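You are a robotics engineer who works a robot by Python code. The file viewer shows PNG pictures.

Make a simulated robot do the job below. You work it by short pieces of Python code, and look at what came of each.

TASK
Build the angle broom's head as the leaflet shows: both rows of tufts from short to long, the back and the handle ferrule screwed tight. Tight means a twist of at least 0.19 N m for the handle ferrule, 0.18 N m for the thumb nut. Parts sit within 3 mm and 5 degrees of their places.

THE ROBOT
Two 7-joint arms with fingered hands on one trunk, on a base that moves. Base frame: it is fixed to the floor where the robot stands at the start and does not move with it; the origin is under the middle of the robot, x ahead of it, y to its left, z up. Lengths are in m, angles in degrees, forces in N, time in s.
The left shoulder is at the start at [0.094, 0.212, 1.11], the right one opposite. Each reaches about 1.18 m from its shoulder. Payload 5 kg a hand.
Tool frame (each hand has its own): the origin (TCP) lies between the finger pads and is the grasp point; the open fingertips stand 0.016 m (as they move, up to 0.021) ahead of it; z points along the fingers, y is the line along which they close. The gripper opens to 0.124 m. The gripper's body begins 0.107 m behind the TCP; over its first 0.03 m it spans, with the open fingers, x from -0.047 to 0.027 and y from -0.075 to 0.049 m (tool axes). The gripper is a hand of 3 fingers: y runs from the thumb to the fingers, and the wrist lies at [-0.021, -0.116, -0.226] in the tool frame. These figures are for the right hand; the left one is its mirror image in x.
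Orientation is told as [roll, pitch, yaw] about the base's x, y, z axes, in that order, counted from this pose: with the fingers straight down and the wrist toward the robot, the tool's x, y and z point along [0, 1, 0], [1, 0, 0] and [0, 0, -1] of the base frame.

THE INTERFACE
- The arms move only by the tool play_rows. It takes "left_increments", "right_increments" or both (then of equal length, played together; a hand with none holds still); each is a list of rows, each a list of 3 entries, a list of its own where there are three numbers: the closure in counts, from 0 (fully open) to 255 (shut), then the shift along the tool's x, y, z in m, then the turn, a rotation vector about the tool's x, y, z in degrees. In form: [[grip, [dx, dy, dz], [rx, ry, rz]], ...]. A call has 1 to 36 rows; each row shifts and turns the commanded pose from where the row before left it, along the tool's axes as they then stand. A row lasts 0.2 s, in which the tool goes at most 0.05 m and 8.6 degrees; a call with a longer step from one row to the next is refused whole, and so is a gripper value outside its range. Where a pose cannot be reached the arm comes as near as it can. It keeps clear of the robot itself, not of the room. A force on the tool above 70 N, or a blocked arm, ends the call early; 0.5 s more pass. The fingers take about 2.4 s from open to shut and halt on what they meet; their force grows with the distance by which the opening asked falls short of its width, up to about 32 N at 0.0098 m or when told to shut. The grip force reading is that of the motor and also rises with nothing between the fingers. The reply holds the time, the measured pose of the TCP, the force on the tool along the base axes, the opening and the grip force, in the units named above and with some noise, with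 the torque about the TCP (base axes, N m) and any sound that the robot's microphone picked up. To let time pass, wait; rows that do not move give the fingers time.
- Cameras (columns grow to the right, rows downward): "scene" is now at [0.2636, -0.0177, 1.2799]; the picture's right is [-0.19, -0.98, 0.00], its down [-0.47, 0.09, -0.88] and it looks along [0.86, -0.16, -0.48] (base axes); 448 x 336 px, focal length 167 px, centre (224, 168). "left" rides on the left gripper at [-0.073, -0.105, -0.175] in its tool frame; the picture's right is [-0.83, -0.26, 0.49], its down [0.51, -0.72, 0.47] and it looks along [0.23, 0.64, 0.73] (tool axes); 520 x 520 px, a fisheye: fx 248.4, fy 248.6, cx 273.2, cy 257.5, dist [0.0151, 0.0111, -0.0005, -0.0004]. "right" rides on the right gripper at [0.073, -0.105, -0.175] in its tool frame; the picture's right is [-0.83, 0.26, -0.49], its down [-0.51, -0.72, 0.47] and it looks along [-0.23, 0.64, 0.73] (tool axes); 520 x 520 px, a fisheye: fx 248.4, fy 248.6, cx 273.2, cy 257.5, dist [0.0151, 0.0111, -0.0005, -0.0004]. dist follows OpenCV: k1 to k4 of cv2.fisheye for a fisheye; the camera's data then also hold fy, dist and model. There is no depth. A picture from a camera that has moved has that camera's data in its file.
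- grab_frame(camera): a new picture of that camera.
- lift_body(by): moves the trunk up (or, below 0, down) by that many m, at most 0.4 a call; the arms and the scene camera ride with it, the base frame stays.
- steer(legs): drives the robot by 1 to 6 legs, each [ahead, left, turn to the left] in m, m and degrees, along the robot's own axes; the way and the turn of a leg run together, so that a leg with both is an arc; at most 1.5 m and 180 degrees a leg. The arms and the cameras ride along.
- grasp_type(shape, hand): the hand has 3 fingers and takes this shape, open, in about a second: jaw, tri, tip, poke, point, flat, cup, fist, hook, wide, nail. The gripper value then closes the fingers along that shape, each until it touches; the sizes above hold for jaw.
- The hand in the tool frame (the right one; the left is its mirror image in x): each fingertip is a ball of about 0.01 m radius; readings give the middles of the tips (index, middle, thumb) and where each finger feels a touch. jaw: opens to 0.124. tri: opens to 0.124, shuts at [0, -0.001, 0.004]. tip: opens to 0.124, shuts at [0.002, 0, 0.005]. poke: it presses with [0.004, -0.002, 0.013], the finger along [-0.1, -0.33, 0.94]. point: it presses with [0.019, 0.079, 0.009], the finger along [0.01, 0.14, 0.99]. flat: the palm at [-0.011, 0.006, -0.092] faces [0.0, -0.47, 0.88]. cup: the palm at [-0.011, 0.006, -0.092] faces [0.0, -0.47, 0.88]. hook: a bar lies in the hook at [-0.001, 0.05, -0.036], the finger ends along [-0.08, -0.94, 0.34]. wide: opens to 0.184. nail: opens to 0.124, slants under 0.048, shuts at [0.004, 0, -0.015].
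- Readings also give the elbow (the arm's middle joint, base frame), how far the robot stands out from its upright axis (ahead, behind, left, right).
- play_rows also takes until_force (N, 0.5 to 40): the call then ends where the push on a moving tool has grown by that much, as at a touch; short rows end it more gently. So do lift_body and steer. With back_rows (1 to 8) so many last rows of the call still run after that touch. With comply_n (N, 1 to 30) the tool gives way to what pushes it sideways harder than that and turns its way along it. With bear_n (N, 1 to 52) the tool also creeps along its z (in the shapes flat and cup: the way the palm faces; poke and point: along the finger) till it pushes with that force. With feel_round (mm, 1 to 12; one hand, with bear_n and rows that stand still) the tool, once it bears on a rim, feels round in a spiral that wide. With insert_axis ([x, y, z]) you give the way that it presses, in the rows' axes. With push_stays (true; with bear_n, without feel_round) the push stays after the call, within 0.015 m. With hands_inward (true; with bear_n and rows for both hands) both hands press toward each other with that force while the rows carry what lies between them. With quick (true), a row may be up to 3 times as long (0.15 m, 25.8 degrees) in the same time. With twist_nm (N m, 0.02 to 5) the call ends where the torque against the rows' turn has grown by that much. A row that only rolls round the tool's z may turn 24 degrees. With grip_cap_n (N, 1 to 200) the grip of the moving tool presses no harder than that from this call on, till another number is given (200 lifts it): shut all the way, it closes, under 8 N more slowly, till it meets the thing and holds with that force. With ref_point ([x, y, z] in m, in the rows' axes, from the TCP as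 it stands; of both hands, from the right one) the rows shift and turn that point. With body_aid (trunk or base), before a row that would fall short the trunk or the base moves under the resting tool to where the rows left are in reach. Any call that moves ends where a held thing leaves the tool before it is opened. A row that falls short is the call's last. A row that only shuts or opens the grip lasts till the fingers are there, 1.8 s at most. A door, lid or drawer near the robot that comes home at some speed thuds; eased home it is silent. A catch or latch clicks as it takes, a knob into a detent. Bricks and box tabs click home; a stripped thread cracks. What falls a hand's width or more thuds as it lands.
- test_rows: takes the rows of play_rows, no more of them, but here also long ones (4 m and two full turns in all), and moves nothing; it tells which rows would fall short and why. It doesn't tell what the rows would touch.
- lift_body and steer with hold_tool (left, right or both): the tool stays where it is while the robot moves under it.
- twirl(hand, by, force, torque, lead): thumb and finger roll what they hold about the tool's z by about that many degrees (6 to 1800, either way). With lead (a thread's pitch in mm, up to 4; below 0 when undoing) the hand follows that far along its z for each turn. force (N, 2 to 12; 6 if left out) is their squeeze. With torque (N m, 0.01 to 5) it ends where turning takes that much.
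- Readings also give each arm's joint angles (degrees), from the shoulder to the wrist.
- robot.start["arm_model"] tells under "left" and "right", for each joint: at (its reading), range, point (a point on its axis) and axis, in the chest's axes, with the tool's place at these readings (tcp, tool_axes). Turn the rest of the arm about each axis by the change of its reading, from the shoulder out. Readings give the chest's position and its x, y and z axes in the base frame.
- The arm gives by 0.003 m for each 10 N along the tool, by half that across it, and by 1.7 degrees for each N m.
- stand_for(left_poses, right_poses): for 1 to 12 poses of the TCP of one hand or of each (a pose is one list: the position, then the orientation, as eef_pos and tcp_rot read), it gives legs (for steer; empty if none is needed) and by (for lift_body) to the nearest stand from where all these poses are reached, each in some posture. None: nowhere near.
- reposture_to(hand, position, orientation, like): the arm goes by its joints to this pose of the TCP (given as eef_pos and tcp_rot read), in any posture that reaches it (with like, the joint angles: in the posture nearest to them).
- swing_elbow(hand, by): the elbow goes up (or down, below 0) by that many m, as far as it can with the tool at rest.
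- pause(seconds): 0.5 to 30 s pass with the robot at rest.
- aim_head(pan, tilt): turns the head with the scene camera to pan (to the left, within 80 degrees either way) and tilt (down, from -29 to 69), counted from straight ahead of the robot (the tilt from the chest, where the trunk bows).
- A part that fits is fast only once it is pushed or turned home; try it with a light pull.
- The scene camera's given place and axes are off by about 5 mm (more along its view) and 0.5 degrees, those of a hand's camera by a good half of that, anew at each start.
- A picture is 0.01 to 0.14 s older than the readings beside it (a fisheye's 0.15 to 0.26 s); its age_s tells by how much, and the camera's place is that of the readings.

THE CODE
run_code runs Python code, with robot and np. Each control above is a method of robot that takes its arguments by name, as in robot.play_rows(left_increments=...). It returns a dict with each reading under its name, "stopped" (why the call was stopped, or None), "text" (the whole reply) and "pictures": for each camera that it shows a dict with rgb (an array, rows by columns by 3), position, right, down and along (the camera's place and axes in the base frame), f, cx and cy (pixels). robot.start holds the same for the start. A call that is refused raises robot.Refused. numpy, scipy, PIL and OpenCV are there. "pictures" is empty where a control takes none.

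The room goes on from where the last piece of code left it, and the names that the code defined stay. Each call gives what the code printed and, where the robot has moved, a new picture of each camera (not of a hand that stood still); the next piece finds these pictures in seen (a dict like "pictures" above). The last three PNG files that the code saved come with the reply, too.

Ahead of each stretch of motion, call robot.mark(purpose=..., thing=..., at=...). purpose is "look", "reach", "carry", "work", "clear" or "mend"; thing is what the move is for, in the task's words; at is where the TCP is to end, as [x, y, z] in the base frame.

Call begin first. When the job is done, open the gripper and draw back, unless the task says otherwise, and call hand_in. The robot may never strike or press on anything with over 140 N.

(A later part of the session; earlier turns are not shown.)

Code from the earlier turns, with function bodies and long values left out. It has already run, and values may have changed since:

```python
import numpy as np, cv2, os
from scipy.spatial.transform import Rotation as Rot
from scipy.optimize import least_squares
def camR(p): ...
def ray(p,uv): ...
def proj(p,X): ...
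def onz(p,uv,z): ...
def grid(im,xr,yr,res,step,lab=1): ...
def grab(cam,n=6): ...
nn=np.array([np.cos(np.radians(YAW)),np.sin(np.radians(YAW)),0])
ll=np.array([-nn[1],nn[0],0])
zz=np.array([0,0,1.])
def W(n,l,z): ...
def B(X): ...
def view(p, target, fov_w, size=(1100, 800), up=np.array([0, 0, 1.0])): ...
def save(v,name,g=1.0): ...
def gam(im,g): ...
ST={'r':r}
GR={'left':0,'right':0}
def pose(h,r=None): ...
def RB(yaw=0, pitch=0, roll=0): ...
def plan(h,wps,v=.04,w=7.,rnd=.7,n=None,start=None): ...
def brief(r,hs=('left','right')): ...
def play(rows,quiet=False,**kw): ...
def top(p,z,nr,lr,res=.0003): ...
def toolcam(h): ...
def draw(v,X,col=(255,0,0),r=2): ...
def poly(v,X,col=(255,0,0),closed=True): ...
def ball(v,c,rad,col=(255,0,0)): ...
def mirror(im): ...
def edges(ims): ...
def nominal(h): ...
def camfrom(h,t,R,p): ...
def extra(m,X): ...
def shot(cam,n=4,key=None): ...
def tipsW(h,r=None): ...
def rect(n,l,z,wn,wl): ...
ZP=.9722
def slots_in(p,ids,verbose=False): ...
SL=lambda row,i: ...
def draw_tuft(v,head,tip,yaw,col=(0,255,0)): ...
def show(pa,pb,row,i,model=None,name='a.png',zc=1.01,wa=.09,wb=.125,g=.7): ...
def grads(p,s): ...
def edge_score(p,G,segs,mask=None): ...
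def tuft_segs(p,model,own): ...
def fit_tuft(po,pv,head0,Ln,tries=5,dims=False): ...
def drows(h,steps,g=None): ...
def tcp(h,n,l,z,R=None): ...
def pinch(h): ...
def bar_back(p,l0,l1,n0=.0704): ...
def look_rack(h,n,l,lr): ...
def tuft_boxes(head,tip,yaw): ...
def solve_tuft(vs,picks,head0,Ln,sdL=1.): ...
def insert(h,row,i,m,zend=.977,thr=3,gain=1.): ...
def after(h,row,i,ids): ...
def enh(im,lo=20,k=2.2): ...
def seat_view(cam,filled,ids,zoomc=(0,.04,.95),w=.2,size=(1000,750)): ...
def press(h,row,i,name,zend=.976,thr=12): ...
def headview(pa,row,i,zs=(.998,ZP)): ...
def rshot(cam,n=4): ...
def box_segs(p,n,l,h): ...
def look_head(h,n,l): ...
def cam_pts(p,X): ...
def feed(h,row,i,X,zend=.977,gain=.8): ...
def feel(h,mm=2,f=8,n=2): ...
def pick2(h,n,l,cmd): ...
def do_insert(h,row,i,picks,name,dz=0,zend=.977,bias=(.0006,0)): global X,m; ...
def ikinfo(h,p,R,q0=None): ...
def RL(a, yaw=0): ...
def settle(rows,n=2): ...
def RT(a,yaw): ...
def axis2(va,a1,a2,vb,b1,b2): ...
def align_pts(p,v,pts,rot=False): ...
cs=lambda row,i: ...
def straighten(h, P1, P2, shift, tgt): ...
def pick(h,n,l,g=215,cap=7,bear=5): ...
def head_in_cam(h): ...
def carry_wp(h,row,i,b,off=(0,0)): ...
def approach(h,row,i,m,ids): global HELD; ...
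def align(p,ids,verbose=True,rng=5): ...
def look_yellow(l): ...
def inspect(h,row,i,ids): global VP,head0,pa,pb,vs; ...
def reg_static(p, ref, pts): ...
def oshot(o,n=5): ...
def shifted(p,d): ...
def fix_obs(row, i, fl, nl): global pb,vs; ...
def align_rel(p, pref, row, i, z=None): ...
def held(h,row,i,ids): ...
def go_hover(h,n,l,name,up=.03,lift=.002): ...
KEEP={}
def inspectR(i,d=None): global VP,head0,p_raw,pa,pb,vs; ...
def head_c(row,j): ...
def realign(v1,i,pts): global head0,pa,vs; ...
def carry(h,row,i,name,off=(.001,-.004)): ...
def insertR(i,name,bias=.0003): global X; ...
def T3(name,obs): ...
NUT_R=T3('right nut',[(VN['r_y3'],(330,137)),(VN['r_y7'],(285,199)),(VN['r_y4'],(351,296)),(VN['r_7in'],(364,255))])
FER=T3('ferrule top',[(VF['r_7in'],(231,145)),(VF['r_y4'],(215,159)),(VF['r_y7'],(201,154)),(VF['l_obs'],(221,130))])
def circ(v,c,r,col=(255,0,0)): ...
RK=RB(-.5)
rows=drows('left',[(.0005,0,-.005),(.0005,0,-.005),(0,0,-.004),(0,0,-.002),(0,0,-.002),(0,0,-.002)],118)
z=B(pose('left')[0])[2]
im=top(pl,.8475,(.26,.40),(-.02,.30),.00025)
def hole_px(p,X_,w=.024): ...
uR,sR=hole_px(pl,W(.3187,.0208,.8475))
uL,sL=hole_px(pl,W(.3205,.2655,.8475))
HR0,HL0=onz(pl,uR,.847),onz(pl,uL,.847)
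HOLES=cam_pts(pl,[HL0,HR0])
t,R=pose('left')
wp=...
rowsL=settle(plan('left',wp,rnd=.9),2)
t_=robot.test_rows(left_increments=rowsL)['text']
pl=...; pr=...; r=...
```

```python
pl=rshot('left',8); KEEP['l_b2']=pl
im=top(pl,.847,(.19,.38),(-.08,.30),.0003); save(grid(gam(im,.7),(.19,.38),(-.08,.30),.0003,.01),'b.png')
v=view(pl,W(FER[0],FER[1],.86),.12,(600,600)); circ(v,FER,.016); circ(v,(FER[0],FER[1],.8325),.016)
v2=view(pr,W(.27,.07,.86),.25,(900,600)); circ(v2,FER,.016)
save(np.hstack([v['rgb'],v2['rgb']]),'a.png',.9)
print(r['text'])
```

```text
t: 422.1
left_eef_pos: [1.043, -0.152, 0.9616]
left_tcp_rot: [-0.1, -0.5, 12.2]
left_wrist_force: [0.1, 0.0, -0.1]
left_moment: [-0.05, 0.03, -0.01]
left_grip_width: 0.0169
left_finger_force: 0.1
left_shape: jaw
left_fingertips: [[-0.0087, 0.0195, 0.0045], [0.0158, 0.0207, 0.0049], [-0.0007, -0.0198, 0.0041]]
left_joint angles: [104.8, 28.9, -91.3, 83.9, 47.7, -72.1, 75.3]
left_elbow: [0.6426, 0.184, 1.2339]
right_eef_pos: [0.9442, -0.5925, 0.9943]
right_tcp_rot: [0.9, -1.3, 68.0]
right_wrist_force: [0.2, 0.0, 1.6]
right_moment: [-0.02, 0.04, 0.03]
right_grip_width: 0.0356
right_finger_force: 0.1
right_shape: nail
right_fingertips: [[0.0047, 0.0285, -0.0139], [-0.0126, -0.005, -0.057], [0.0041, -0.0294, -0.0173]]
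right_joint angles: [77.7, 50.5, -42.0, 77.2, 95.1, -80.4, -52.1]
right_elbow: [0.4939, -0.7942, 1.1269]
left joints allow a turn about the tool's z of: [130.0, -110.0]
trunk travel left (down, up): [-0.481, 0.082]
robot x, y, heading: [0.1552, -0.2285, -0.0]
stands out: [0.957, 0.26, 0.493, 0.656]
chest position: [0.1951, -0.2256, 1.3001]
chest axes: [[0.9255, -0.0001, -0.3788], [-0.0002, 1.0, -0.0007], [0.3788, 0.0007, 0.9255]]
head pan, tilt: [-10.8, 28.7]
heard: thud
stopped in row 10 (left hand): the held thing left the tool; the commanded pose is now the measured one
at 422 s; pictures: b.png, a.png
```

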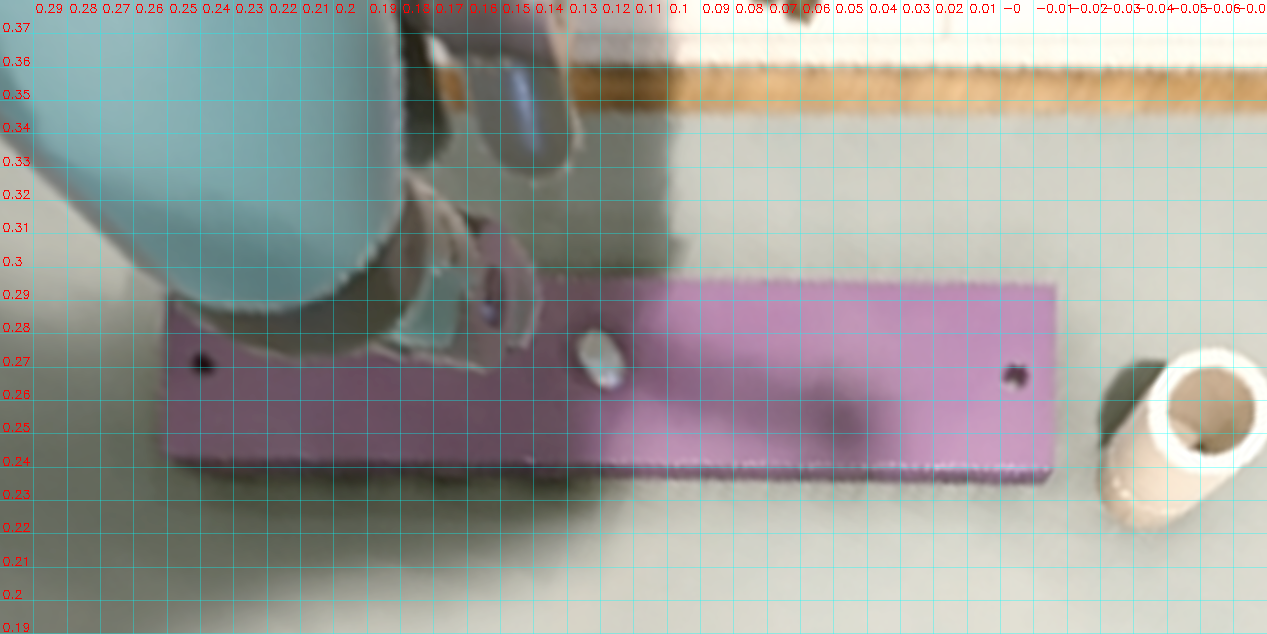

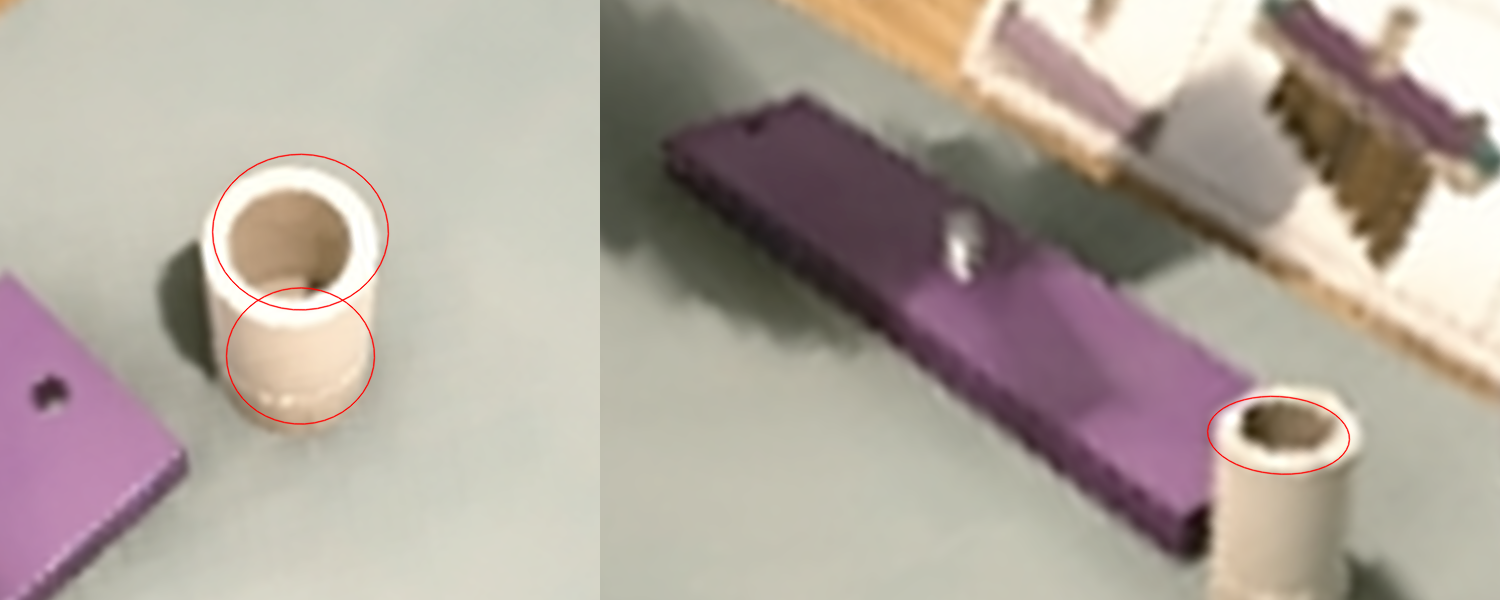

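```python
RK=RB(-.8,pitch=-1.0)
print(B(W(0,0,0)+RK@np.array([0,.035,0])))
robot.mark(purpose='mend',thing='the back',at=W(.269,.116,.847).tolist())
rowsL=plan('left',[(W(.264,.114,.935),RK,110,.014),(W(.269,.116,.885),RK,112,.02),(W(.269,.116,.860),RK,112,.011)],rnd=.6)
r=play({'left':settle(rowsL,1)}); print([B(x) for x in tipsW('left')])
pl=rshot('left',6)
im=top(pl,.847,(.21,.33),(-.03,.27),.00025); save(grid(gam(im,.7),(.21,.33),(-.03,.27),.00025,.01),'b.png')
```

```text
[ 0.035  -0.0005  0.0006]
t 425.8 stopped: None
left B [0.2696 0.1148 0.861 ] rot [-0.2, -0.9, 11.6] F [-0.3, 0.5, -0.4] M [0.0, 0.01, 0.01] w 0.0688 ff 0.0 elb [-0.07  0.51  1.18] q [98, 27, -94, 77, 42, -64, 76]
  > left joints allow a turn about the tool's z of: [120.0, -100.0]
[array([0.3139, 0.1055, 0.8558]), array([0.315 , 0.131 , 0.8574]), array([0.2238, 0.1154, 0.8573])]
at 426 s; pictures: scene, left, b.png
```

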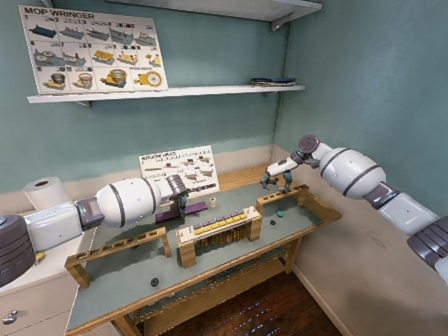

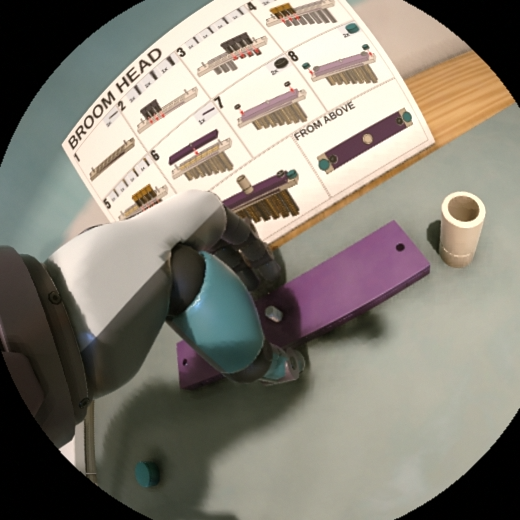

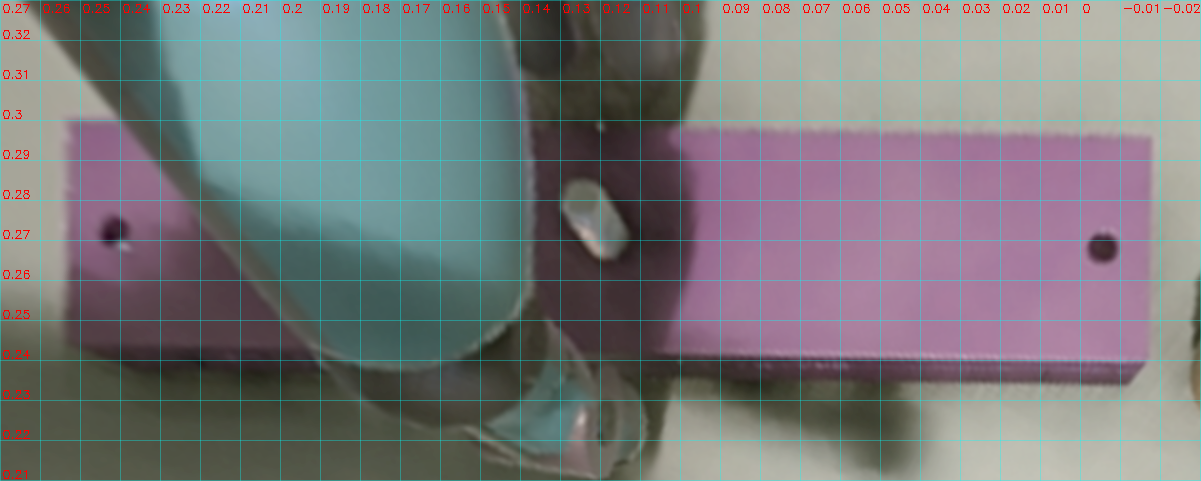

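```python
rows=drows('left',[(0,.001,-.005),(0,.0005,-.005),(0,0,-.002),(0,0,-.002),(0,0,-.002)],122)
r=play({'left':rows},until_force=3); print([B(x) for x in tipsW('left')])
def holes_now(guess,z=None):
    p=rshot('left',6); out=[]
    for g in guess:
        u,s=hole_px(p,g); out.append(u)
    return p,np.array(out)
if B(pose('left')[0])[2]<.852:
    r=play({'left':drows('left',[(0,0,0)],255)},grip_cap_n=14,bear_n=4); print(r['left_fingertips'],[B(x) for x in tipsW('left')])
    pl,U0=holes_now([W(.2722,.2415,.847),W(.268,-.0055,.847)]); HL0,HR0=onz(pl,U0[0],.847),onz(pl,U0[1],.847); print(U0,B(HL0),B(HR0),np.linalg.norm(HR0-HL0))
    HOLES=cam_pts(pl,[HL0,HR0]); KEEP['l_b3']=pl
    r=play({'left':drows('left',[(0,0,.003)]*3+[(0,0,0)]*4,255)}); print(r['left_fingertips'],r['left_mean force'])
    p_=rshot('left',2); pl,U=holes_now(p_['position']+HOLES@camR(p_).T); print(U-U0)
    pr=rshot('right',8); save(view(pr,W(.27,.116,.86),.16,(900,700)),'a.png',.8)
```

```text
t 427.5 stopped: stopped in row 5 (left hand): the force on the tool changed by as much as was asked; the commanded pose now lies on the row's line, as far along as the tool got
left B [0.2683 0.116  0.8484] rot [-0.2, -0.8, 11.6] F [0.2, 0.6, 1.0] M [-0.04, 0.0, 0.0] w 0.0649 ff 0.1 elb [-0.07  0.51  1.18] q [98, 27, -95, 77, 42, -63, 77]
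  > left joints allow a turn about the tool's z of: [110.0, -100.0]
  > stopped in row 5 (left hand): the force on the tool changed by as much as was asked; the commanded pose now lies on the row's line, as far along as the tool got
[array([0.3103, 0.1064, 0.8438]), array([0.3106, 0.1304, 0.844 ]), array([0.2253, 0.1163, 0.845 ])]
t 429.0 stopped: None
left B [0.2678 0.1156 0.8483] rot [-0.3, -0.6, 11.7] F [-1.5, -0.4, 2.7] M [-0.05, 0.15, -0.04] w 0.0501 ff 13.7 elb [-0.07  0.51  1.18] q [98, 27, -94, 77, 42, -63, 77]
  > left_touch: [[-0.0082, 0.0257, 0.0051], [0.0159, 0.0263, 0.0044], [-0.0015, -0.032, 0.0056]]
  > left joints allow a turn about the tool's z of: [120.0, -90.0]
[[-0.0077, 0.0327, 0.0052], [0.0162, 0.0344, 0.0056], [0.0002, -0.0378, 0.0033]] [array([0.3004, 0.1075, 0.8435]), array([0.3024, 0.1313, 0.843 ]), array([0.23  , 0.1162, 0.8446])]
[[177.4914 360.2845]
 [401.5241 239.2044]] [0.2677 0.2394 0.847 ] [ 0.2645 -0.0066  0.847 ] 0.24601454460230016
t 430.5 stopped: None
left B [0.2698 0.1166 0.8562] rot [-0.2, -0.8, 11.6] F [-0.1, 0.0, -0.7] M [-0.01, -0.01, 0.01] w 0.0498 ff 14.4 elb [-0.07  0.51  1.18] q [98, 27, -94, 77, 42, -63, 77]
  > left_touch: [[-0.008, 0.0264, 0.0045], [0.0162, 0.0263, 0.0055], [-0.0001, -0.0303, 0.0038]]
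  > left joints allow a turn about the tool's z of: [120.0, -100.0]
[[-0.0077, 0.0327, 0.0052], [0.0162, 0.0344, 0.0056], [0.0002, -0.0378, 0.0033]] [-0.03, 0.12, -1.0]
[[ 0.9168  1.0115]
 [-0.8315 -1.3638]]
at 431 s; pictures: scene, left, a.png
```

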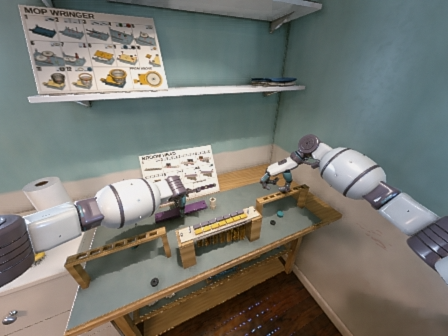

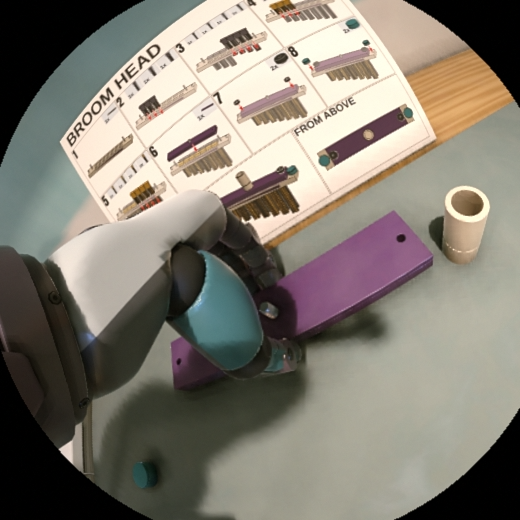

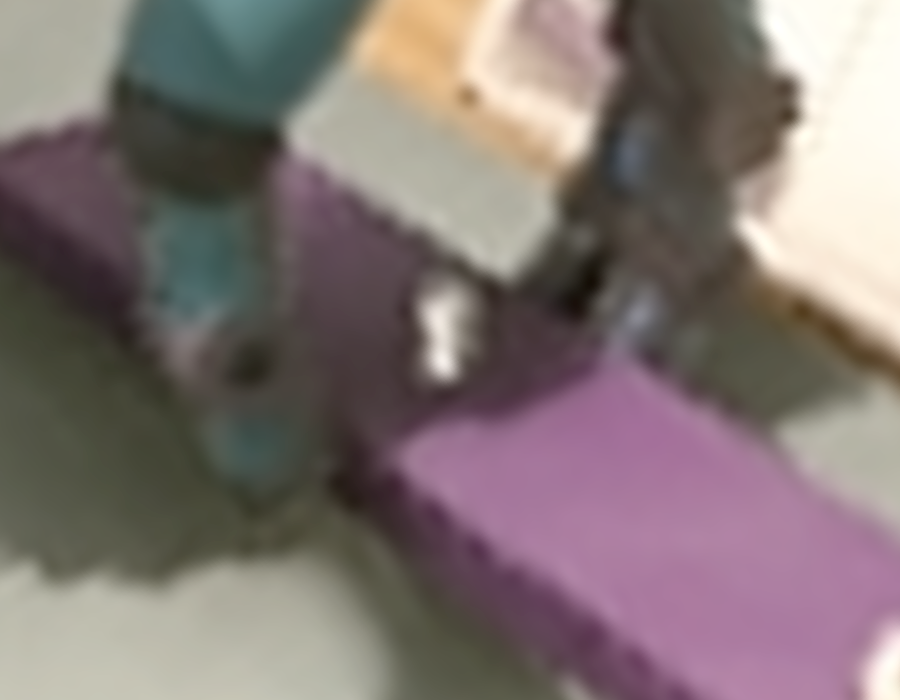

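```python
def back_fit(p,U,prior=None):
    # drop, tilt about n, yaw, shift n, shift l relative to HOLES
    P=p['position']+HOLES@camR(p).T; c=P.mean(0)
    def mk(x): return c+Rot.from_rotvec(np.radians(x[1])*nn+np.radians(x[2])*zz).apply(P-c)+1e-3*(x[0]*zz+x[3]*nn+x[4]*ll)
    o=least_squares(lambda x:np.concatenate([(proj(p,mk(x))-U).ravel()/.15,[x[3]/.5,x[4]/.5,x[0]/5,x[1]/2,x[2]/2]]),np.zeros(5)); print('dz,tilt,yaw,dn,dl',o.x.round(2)); return mk(o.x)
P=back_fit(pl,U); U1=U.copy()
r=robot.pause(seconds=1.5); ST['r']=r; brief(r,('left',))
pl,U=holes_now(p_['position']+HOLES@camR(p_).T); print(U-U1); P=back_fit(pl,U)
```

```text
dz,tilt,yaw,dn,dl [-0.23 -0.48  0.45  0.07  0.04]
t 432.0 stopped: None
left B [0.2698 0.1166 0.8561] rot [-0.2, -0.8, 11.6] F [0.0, -0.1, -1.2] M [0.0, 0.06, 0.02] w 0.0498 ff 14.1 elb [-0.07  0.51  1.18] q [98, 27, -94, 77, 42, -63, 77]
  > left_touch: [[-0.0077, 0.0259, 0.0054], [0.0159, 0.0258, 0.0053], [-0.0002, -0.0301, 0.0038]]
[[-0.0262  0.0572]
 [-0.0029 -0.0122]]
dz,tilt,yaw,dn,dl [-0.23 -0.45  0.47  0.05  0.03]
at 432 s; pictures: scene
```

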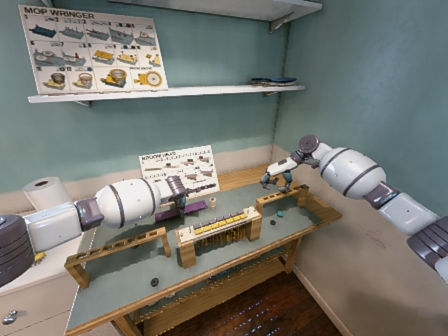

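```python
U1=U.copy()
t,R=pose('left')
robot.mark(purpose='carry',thing='the back',at=W(.003,0,.995).tolist())
wp=[(W(.266,.1166,.875),R,255,.008),(W(.235,.113,.935),R,255,.012)]
r=play({'left':settle(plan('left',wp,rnd=.9),1)}); print(r['left_fingertips'])
p_=rshot('left',2); pl,U=holes_now(p_['position']+HOLES@camR(p_).T); print(U-U1); P=back_fit(pl,U)
```

```text
t 435.0 stopped: None
left B [0.2336 0.1115 0.934 ] rot [-0.2, -0.8, 11.6] F [0.9, -0.4, -2.0] M [-0.01, 0.01, -0.02] w 0.0495 ff 14.2 elb [-0.07  0.54  1.22] q [103, 30, -93, 87, 45, -71, 78]
  > left_touch: [[-0.0095, 0.0262, 0.0049], [0.0165, 0.0276, 0.0054], [0.0005, -0.0297, 0.0044]]
  > left joints allow a turn about the tool's z of: [150.0, -130.0]
[[-0.0089, 0.0326, 0.0051], [0.0162, 0.0344, 0.0056], [0.0004, -0.0367, 0.0031]]
[[ 0.3599 -0.7725]
 [ 0.3243  0.156 ]]
dz,tilt,yaw,dn,dl [-0.19 -0.79  0.05  0.22  0.11]
at 435 s; pictures: scene, left
```

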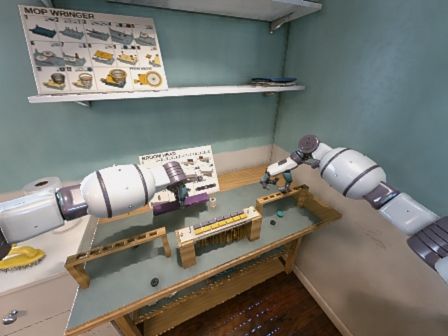

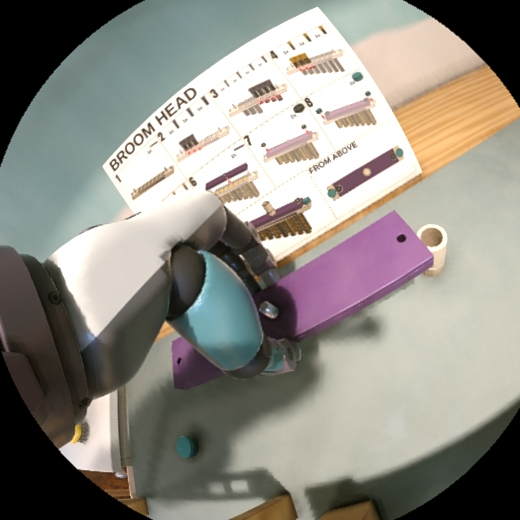

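```python
U1=U.copy()
t,R=pose('left'); R2=Rot.from_rotvec(np.radians(.35)*zz+np.radians(.5)*nn).as_matrix()@R
wp=[(W(.16,.065,1.035),R,255,.014),(W(.045,.01,1.047),R2,255,.015),(W(.005,-.001,1.042),R2,255,.012),(W(.004,-.001,1.028),R2,255,.007)]
rowsL=settle(plan('left',wp,rnd=1.0),2); print(len(rowsL))
t_=robot.test_rows(left_increments=rowsL)['text']; print(t_)
if t_.startswith('every'):
    r=play({'left':rowsL}); print(r['left_fingertips'])
    p_=rshot('left',2); pl,U=holes_now(p_['position']+HOLES@camR(p_).T); print(U-U1); P=back_fit(pl,U); print(B(P))
    pr=rshot('right',8)
    vl=view(pl,W(0,-.10,.995),.16,(1000,900)); vr=view(pr,W(0,-.08,1.0),.16,(1000,1100))
    save(vl,'a.png',.8); save(vr,'b.png',.8)
```

```text
30
every row is in reach
left fingertips at the last pose, as now bent (base frame): [[0.856, -0.316, 1.023], [0.852, -0.291, 1.023], [0.785, -0.321, 1.024]]
t 441.0 stopped: None
left B [0.005  0.001  1.0275] rot [0.4, -0.8, 11.7] F [-0.1, 0.5, -1.5] M [-0.01, 0.03, -0.02] w 0.0507 ff 13.6 elb [-0.05  0.46  1.26] q [108, 21, -90, 112, 49, -97, 100]
  > left_touch: [[-0.0092, 0.0255, 0.0049], [0.0152, 0.0274, 0.0045], [-0.0004, -0.0308, 0.0026]]
  > left joints allow a turn about the tool's z of: [250.0, -80.0]
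[[-0.0089, 0.0326, 0.0051], [0.0152, 0.0343, 0.0043], [0.0004, -0.0367, 0.0031]]
[[-3.5938 -0.8802]
 [ 0.6775  3.2121]]
dz,tilt,yaw,dn,dl [ 0.21  1.44  0.03 -0.04  0.06]
[[ 0.0048  0.1248  1.031 ]
 [ 0.0018 -0.121   1.0218]]
at 441 s; pictures: scene, left, a.png, b.png
```

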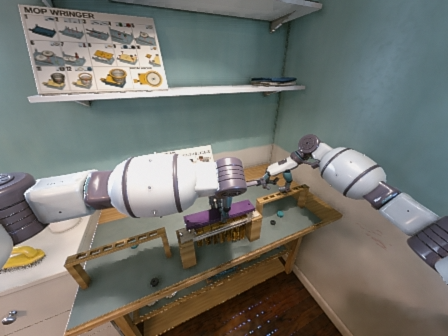

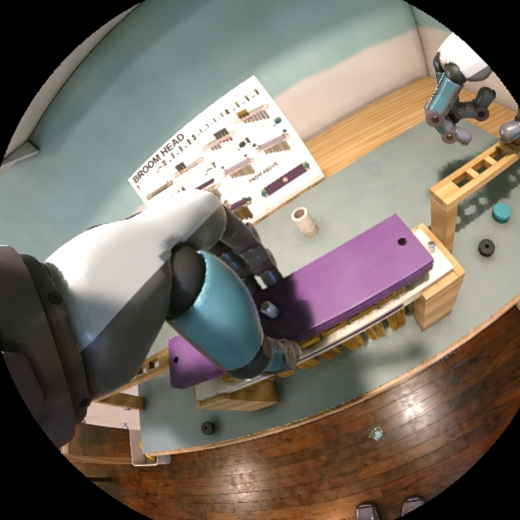

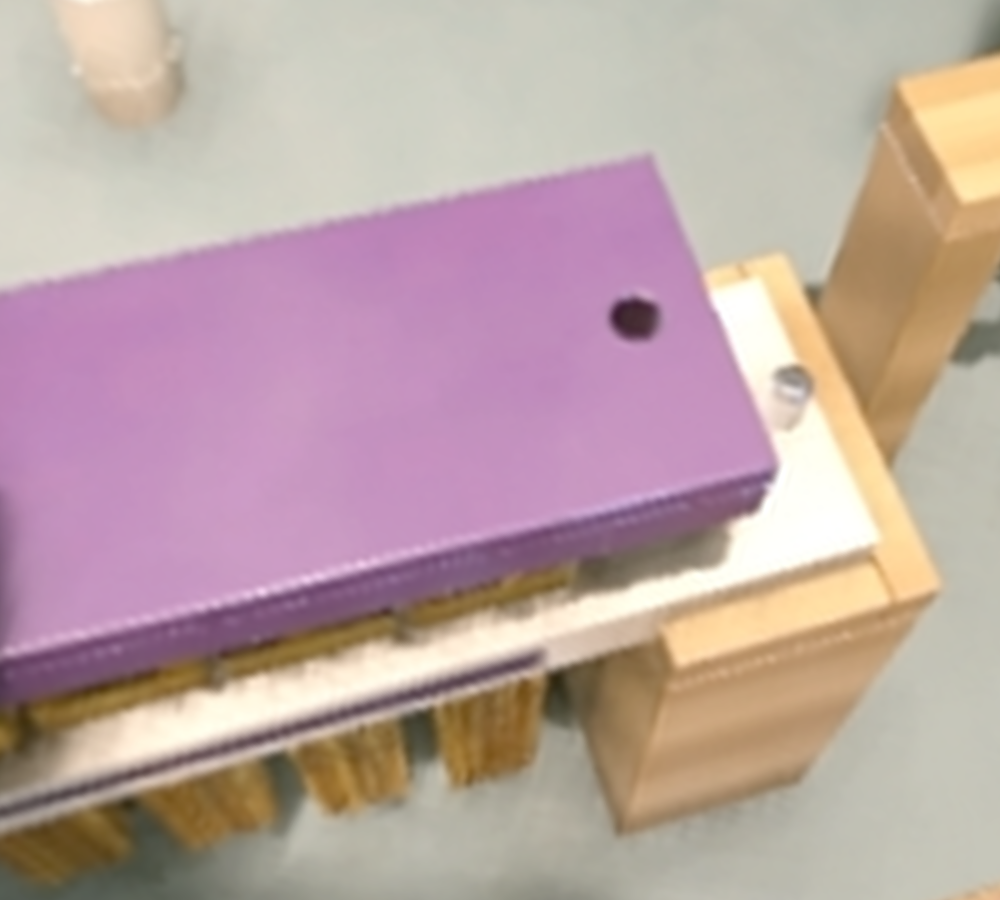

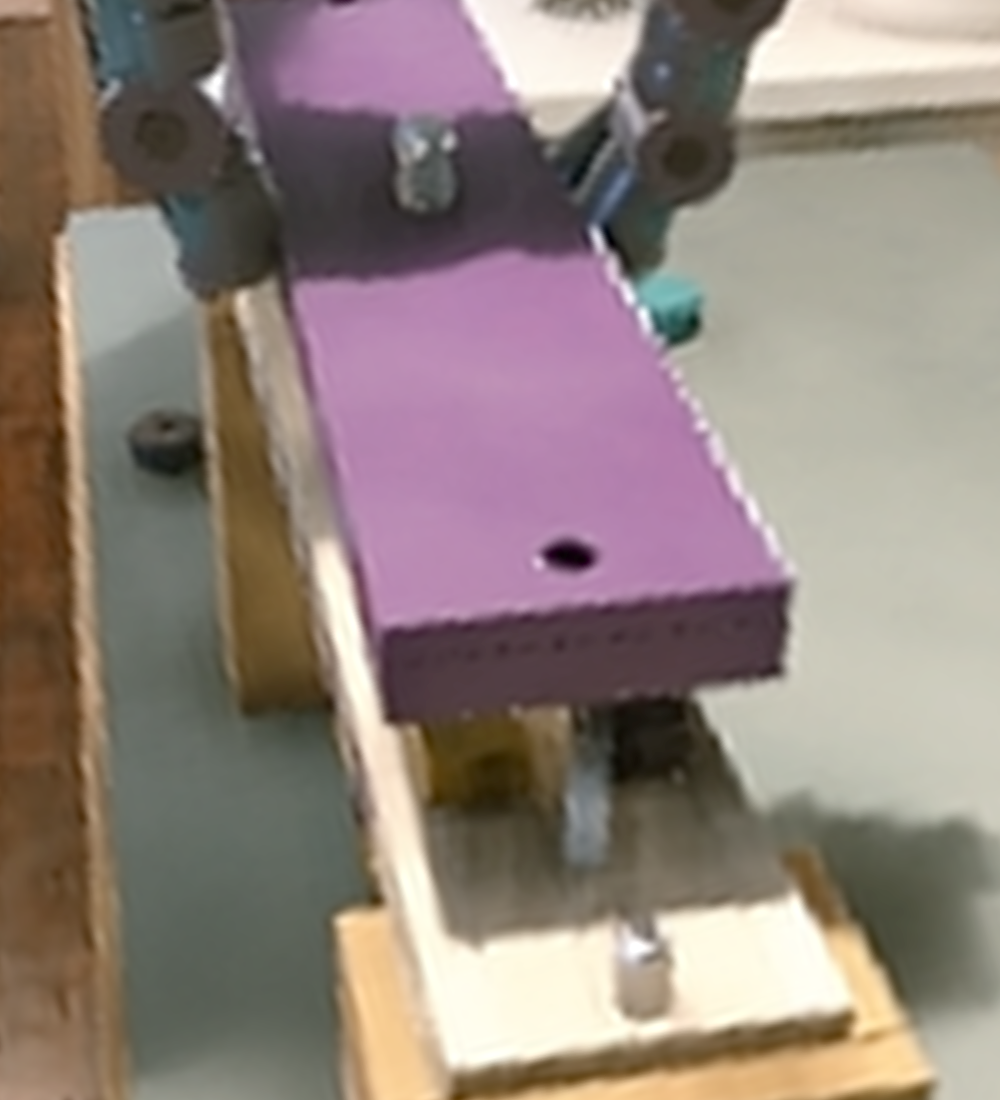

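```python
PR_REF=KEEP['r_obs']
RPTS=[W(-.0267,-.161,ZP),W(.0312,-.161,ZP),W(-.035,-.17,.965),W(.04,-.17,.965),W(.037,-.207,.971),W(.07,-.207,.971),W(*NUT_R),W(-.044,.27,.84),W(-.035,-.119,.965)]
pr=reg_static(grab('right',10),PR_REF,RPTS); pl=rshot('left',10)
Z={}
Z['ra']=view(PR_REF,W(.002,-.135,.985),.08,(800,800)); Z['rb']=view(PR_REF,W(.002,.135,.995),.10,(800,800))
Z['rc']=view(pr,W(.002,-.135,1.0),.08,(800,800)); Z['rd']=view(pr,W(.002,.125,1.02),.10,(800,800))
save(np.hstack([Z['ra']['rgb'],Z['rb']['rgb']]),'a.png',1.0); save(np.hstack([Z['rc']['rgb'],Z['rd']['rgb']]),'b.png',.8)
Z['la']=view(pl,W(.002,-.145,.985),.09,(800,800)); Z['lb']=view(pl,W(-.005,.14,.995),.11,(800,800))
save(np.hstack([Z['la']['rgb'],gam(Z['lb']['rgb'],.8)]),'c.png',1.0)
print(B(pr['position']),B(pl['position']))
```

```text
static shift px [ 0.69 -0.43]
[-0.0598 -0.3507  1.1667] [-0.101  -0.0694  1.2004]
at 441 s; pictures: a.png, b.png, c.png
```

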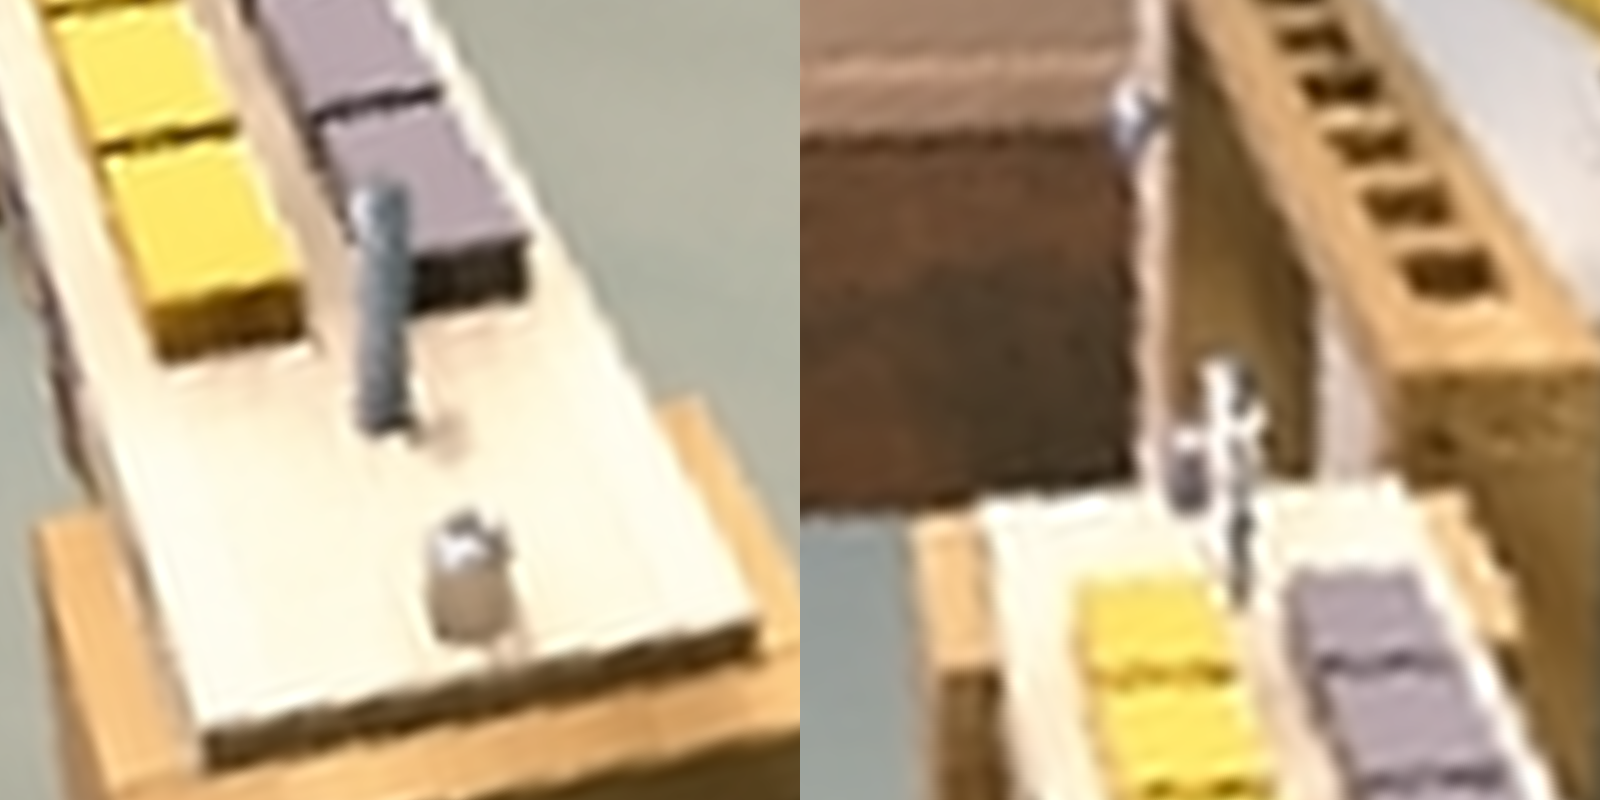

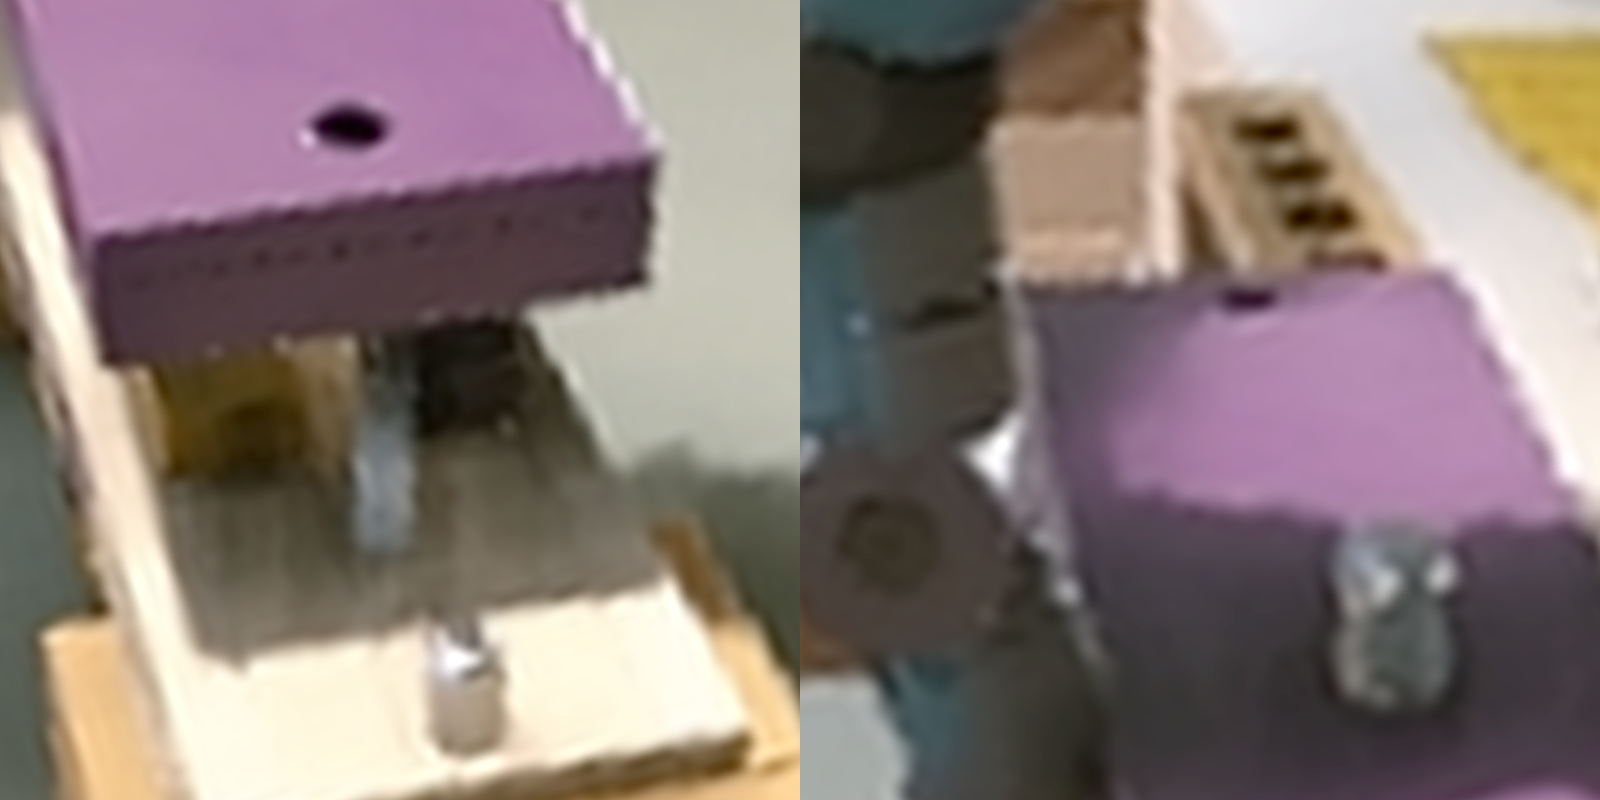

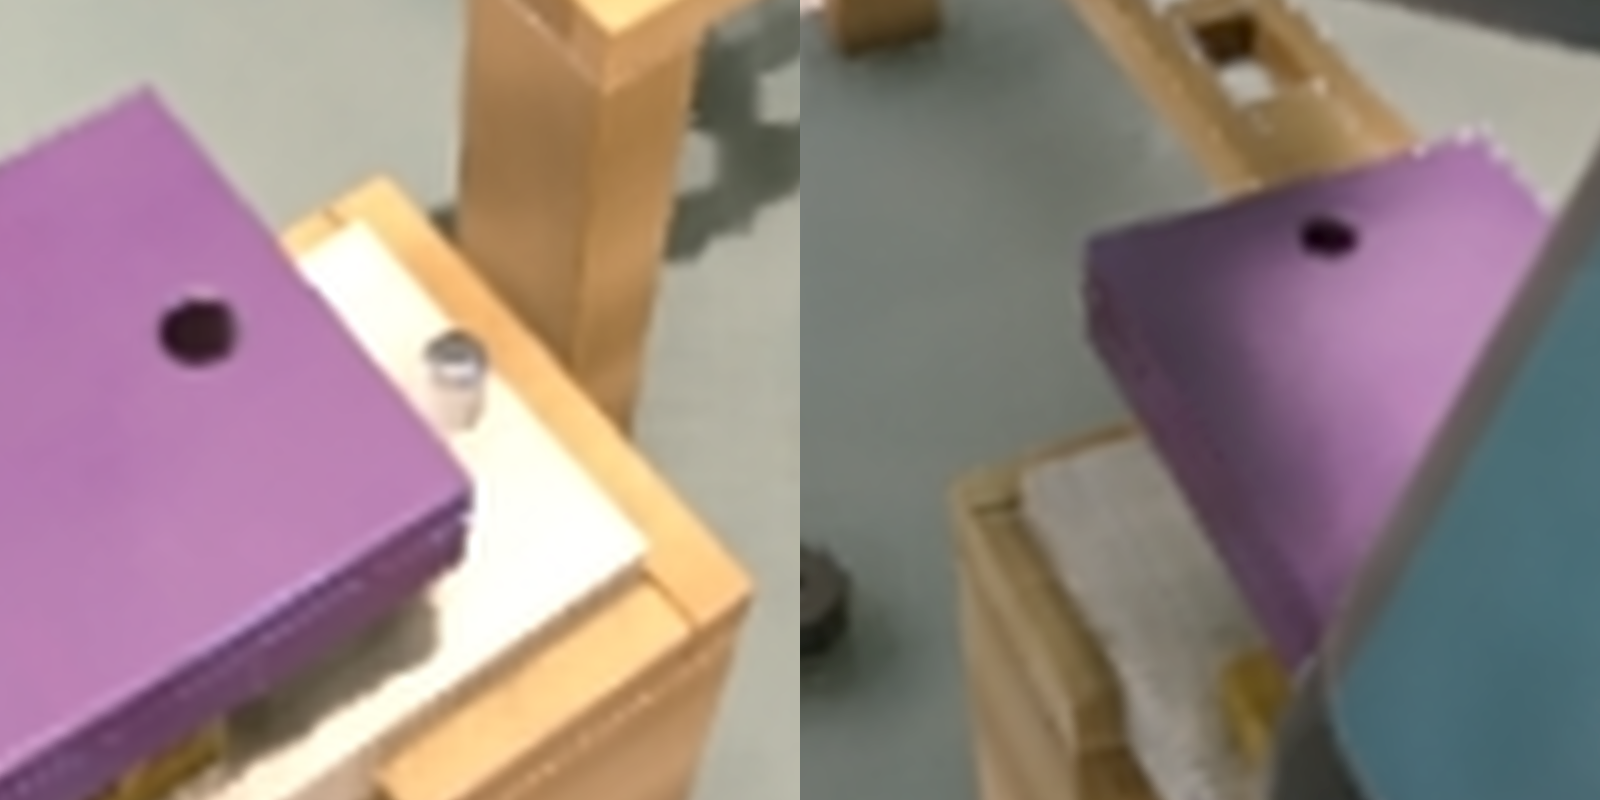

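```python
HS=.123
def PLT(u,v,w):
    a=np.radians(-.35); return W(.0018-np.sin(a)*u+np.cos(a)*v,np.cos(a)*u+np.sin(a)*v,ZP+w)
DIM0=dict(PL=.160,PW=.0285,pin=.153,ph=.010,sh=.031,BL=.1345,BW=.0283,BT=.0155)
def model_pts(D,bp):
    M={'pNR':PLT(-D['PL'],-D['PW'],0),'pFR':PLT(-D['PL'],D['PW'],0),'pNL':PLT(D['PL'],-D['PW'],0),'pFL':PLT(D['PL'],D['PW'],0),
       'sRb':PLT(-HS,0,0),'sRt':PLT(-HS,0,D['sh']),'sLb':PLT(HS,0,0),'sLt':PLT(HS,0,D['sh']),'qRt':PLT(-D['pin'],0,D['ph']),'qRb':PLT(-D['pin'],0,0),'qLt':PLT(D['pin'],0,D['ph'])}
    c=PLT(bp[0]*1e-3,bp[1]*1e-3,bp[2]*1e-3); Rb=Rot.from_rotvec(np.radians(bp[3])*nn+np.radians(bp[4])*ll+np.radians(bp[5])*zz)
    f=lambda u,v,w:c+Rb.apply(PLT(u,v,w)-PLT(0,0,0))
    M.update(hR=f(-HS,0,0),hL=f(HS,0,0),hRb=f(-HS,0,-D['BT']),hLb=f(HS,0,-D['BT']),bC=f(0,0,0))
    for nm,su,sv in [('NR',-1,-1),('FR',-1,1),('NL',1,-1),('FL',1,1)]:
        M['b'+nm]=f(su*D['BL'],sv*D['BW'],0); M['b'+nm+'b']=f(su*D['BL'],sv*D['BW'],-D['BT'])
    return M
def campert(v,x):
    R_=Rot.from_rotvec(np.radians(x[3:])); return dict(v,position=v['position']+x[:3]*1e-3,right=R_.apply(v['right']),down=R_.apply(v['down']),along=R_.apply(v['along']))
def bundle(Z,picks,bp0,D0=None,sd=1.):
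    D0=D0 or DIM0; ks=list(D0)
    def un(x): return x[:6],x[6:12],x[12:18],{k:D0[k]+x[18+i]*1e-3 for i,k in enumerate(ks)}
    def f(x):
        cl,cr,bp,D=un(x); M=model_pts(D,bp); out=[]
        for vk,lst in picks.items():
            v=campert(Z[vk],cl if vk[0]=='l' else cr)
            for nm,uv,s in lst: out+=list((proj(v,M[nm])-uv)/s)
        pri=[3,3,3,.4,.4,.4]
        return np.array(out+list(cl/pri)+list(cr/pri)+list(x[18:]/sd)+[bp[4]/3])
    o=least_squares(f,np.concatenate([np.zeros(12),bp0,np.zeros(len(ks))])); cl,cr,bp,D=un(o.x); M=model_pts(D,bp)
    e=f(o.x); i=0
    for vk,lst in picks.items():
        print(vk,[(nm,(e[i+2*j:i+2*j+2]*s).round().astype(int).tolist()) for j,(nm,uv,s) in enumerate(lst)]); i+=2*len(lst)
    print('cl',cl.round(2),'cr',cr.round(2)); print({k:round(v*1000,1) for k,v in D.items()}); print('back u,v,w,tilt,pitch,yaw',bp.round(2))
    for s_ in 'RL': print(s_,'hole bottom minus stud top (n,l,z)',((B(M['h'+s_+'b'])-B(M['s'+s_+'t']))*1000).round(1))
    return cl,cr,bp,D,M
PK_REF={'ra':[('pNR',(200,735),5),('pFR',(756,620),5),('sRb',(384,416),4),('sRt',(381,195),4),('qRt',(467,538),5),('qRb',(471,618),5)],
 'rb':[('sLt',(428,367),6),('sLb',(432,598),10),('pNL',(180,505),8),('pFL',(598,483),8),('qLt',(388,440),10)]}
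pk=dict(PK_REF,rc=[('hR',(349,127),3),('bNR',(92,238),5),('bFR',(662,152),5),('bNRb',(101,368),5),('bFRb',(650,285),5),('pFR',(750,735),6),('qRt',(463,648),6),('sRb',(386,535),6)],
 rd=[('hL',(447,298),4),('bNL',(215,290),8),('bFL',(650,268),8)],
 la=[('hR',(198,332),2),('bFR',(148,85),3),('bNR',(474,490),4),('bNRb',(465,560),6),('pFR',(360,219),4),('pNR',(648,550),4),('qRt',(455,358),4),('qRb',(457,405),6)],
 lb=[('hL',(528,237),3),('bNL',(289,242),4),('bNLb',(288,335),6),('bFL',(675,130),6),('pNL',(222,470),5)])
cl,cr,bp,DIM,M=bundle(Z,pk,np.array([1,1,54,2,0,0.]),sd=1.5)
```

```text
ra [('pNR', [1, -7]), ('pFR', [6, -3]), ('sRb', [-3, 8]), ('sRt', [-1, -3]), ('qRt', [1, 0]), ('qRb', [-5, 4])]
rb [('sLt', [3, 3]), ('sLb', [-1, -1]), ('pNL', [2, -8]), ('pFL', [4, -3]), ('qLt', [12, -11])]
rc [('hR', [2, 1]), ('bNR', [-2, -1]), ('bFR', [-3, 0]), ('bNRb', [1, 1]), ('bFRb', [0, -2]), ('pFR', [2, -7]), ('qRt', [3, 3]), ('sRb', [-5, 5])]
rd [('hL', [-3, 5]), ('bNL', [-1, -7]), ('bFL', [1, -2])]
la [('hR', [0, 1]), ('bFR', [1, -1]), ('bNR', [-1, -3]), ('bNRb', [-2, 4]), ('pFR', [3, 3]), ('pNR', [1, -4]), ('qRt', [-1, 2]), ('qRb', [-5, 2])]
lb [('hL', [1, 0]), ('bNL', [-3, -2]), ('bNLb', [3, -1]), ('bFL', [6, 0]), ('pNL', [-4, 2])]
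cl [-0.17 -1.4   1.05  0.29  0.47 -0.39] cr [-2.66  1.27 -0.8  -0.08 -0.07 -0.07]
{'PL': np.float64(161.4), 'PW': np.float64(28.0), 'pin': np.float64(154.3), 'ph': np.float64(10.9), 'sh': np.float64(29.7), 'BL': np.float64(134.7), 'BW': np.float64(27.8), 'BT': np.float64(15.6)}
back u,v,w,tilt,pitch,yaw [ 1.59  0.26 55.42  1.81 -0.8  -1.29]
R hole bottom minus stud top (n,l,z) [-2.3  2.2  6.2]
L hole bottom minus stud top (n,l,z) [ 3.2  2.  14. ]
at 441 s; pictures: none, as the robot has not moved
```

```python
def move_about(h,c,rv,d,n=4,g=None,still=2,**kw):
    # turn by rv (deg, bench axes) about the base point c and shift by d (bench axes)
    t,R=pose(h); rv=np.radians(rv[0]*nn+rv[1]*ll+rv[2]*zz); d=d[0]*nn+d[1]*ll+d[2]*zz; rows=[];Rp=R;pp=t
    for u in (1-np.cos(np.linspace(0,np.pi,n+1)[1:]))/2:
        dR=Rot.from_rotvec(rv*u); Rj=dR.as_matrix()@R; pj=c+dR.apply(t-c)+d*u
        rows.append([GR[h] if g is None else g,(Rp.T@(pj-pp)).tolist(),np.degrees(Rot.from_matrix(Rp.T@Rj).as_rotvec()).tolist()]); Rp=Rj;pp=pj
    return play({h:settle(rows,still)},**kw)
r=move_about('left',M['bC'],(-.9,.8,1.25),(-.0003,-.0018,-.0055))
def snapZ():
    global pr,pl
    pr=reg_static(grab('right',10),PR_REF,RPTS); pl=rshot('left',10)
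    Z['rc']=view(pr,W(.002,-.135,.995),.08,(800,800)); Z['rd']=view(pr,W(.002,.125,1.02),.10,(800,800))
    save(np.hstack([Z['rc']['rgb'],Z['rd']['rgb']]),'b.png',.8)
    Z['la']=view(pl,W(.002,-.145,.985),.09,(800,800)); Z['lb']=view(pl,W(-.005,.14,.995),.11,(800,800))
    save(np.hstack([Z['la']['rgb'],gam(Z['lb']['rgb'],.8)]),'c.png',1.0)
snapZ()
```

```text
t 442.3 stopped: None
left B [ 0.0034 -0.002   1.0218] rot [-0.4, -0.4, 12.9] F [-0.3, 0.0, -1.0] M [-0.02, 0.0, 0.02] w 0.0507 ff 13.8 elb [-0.05  0.46  1.25] q [108, 21, -90, 111, 48, -98, 101]
  > left_touch: [[-0.009, 0.0264, 0.0058], [0.0148, 0.0275, 0.0041], [0.0003, -0.0305, 0.0032]]
  > left joints allow a turn about the tool's z of: [260.0, -80.0]
static shift px [ 0.73 -0.24]
at 442 s; pictures: scene, left, b.png, c.png
```

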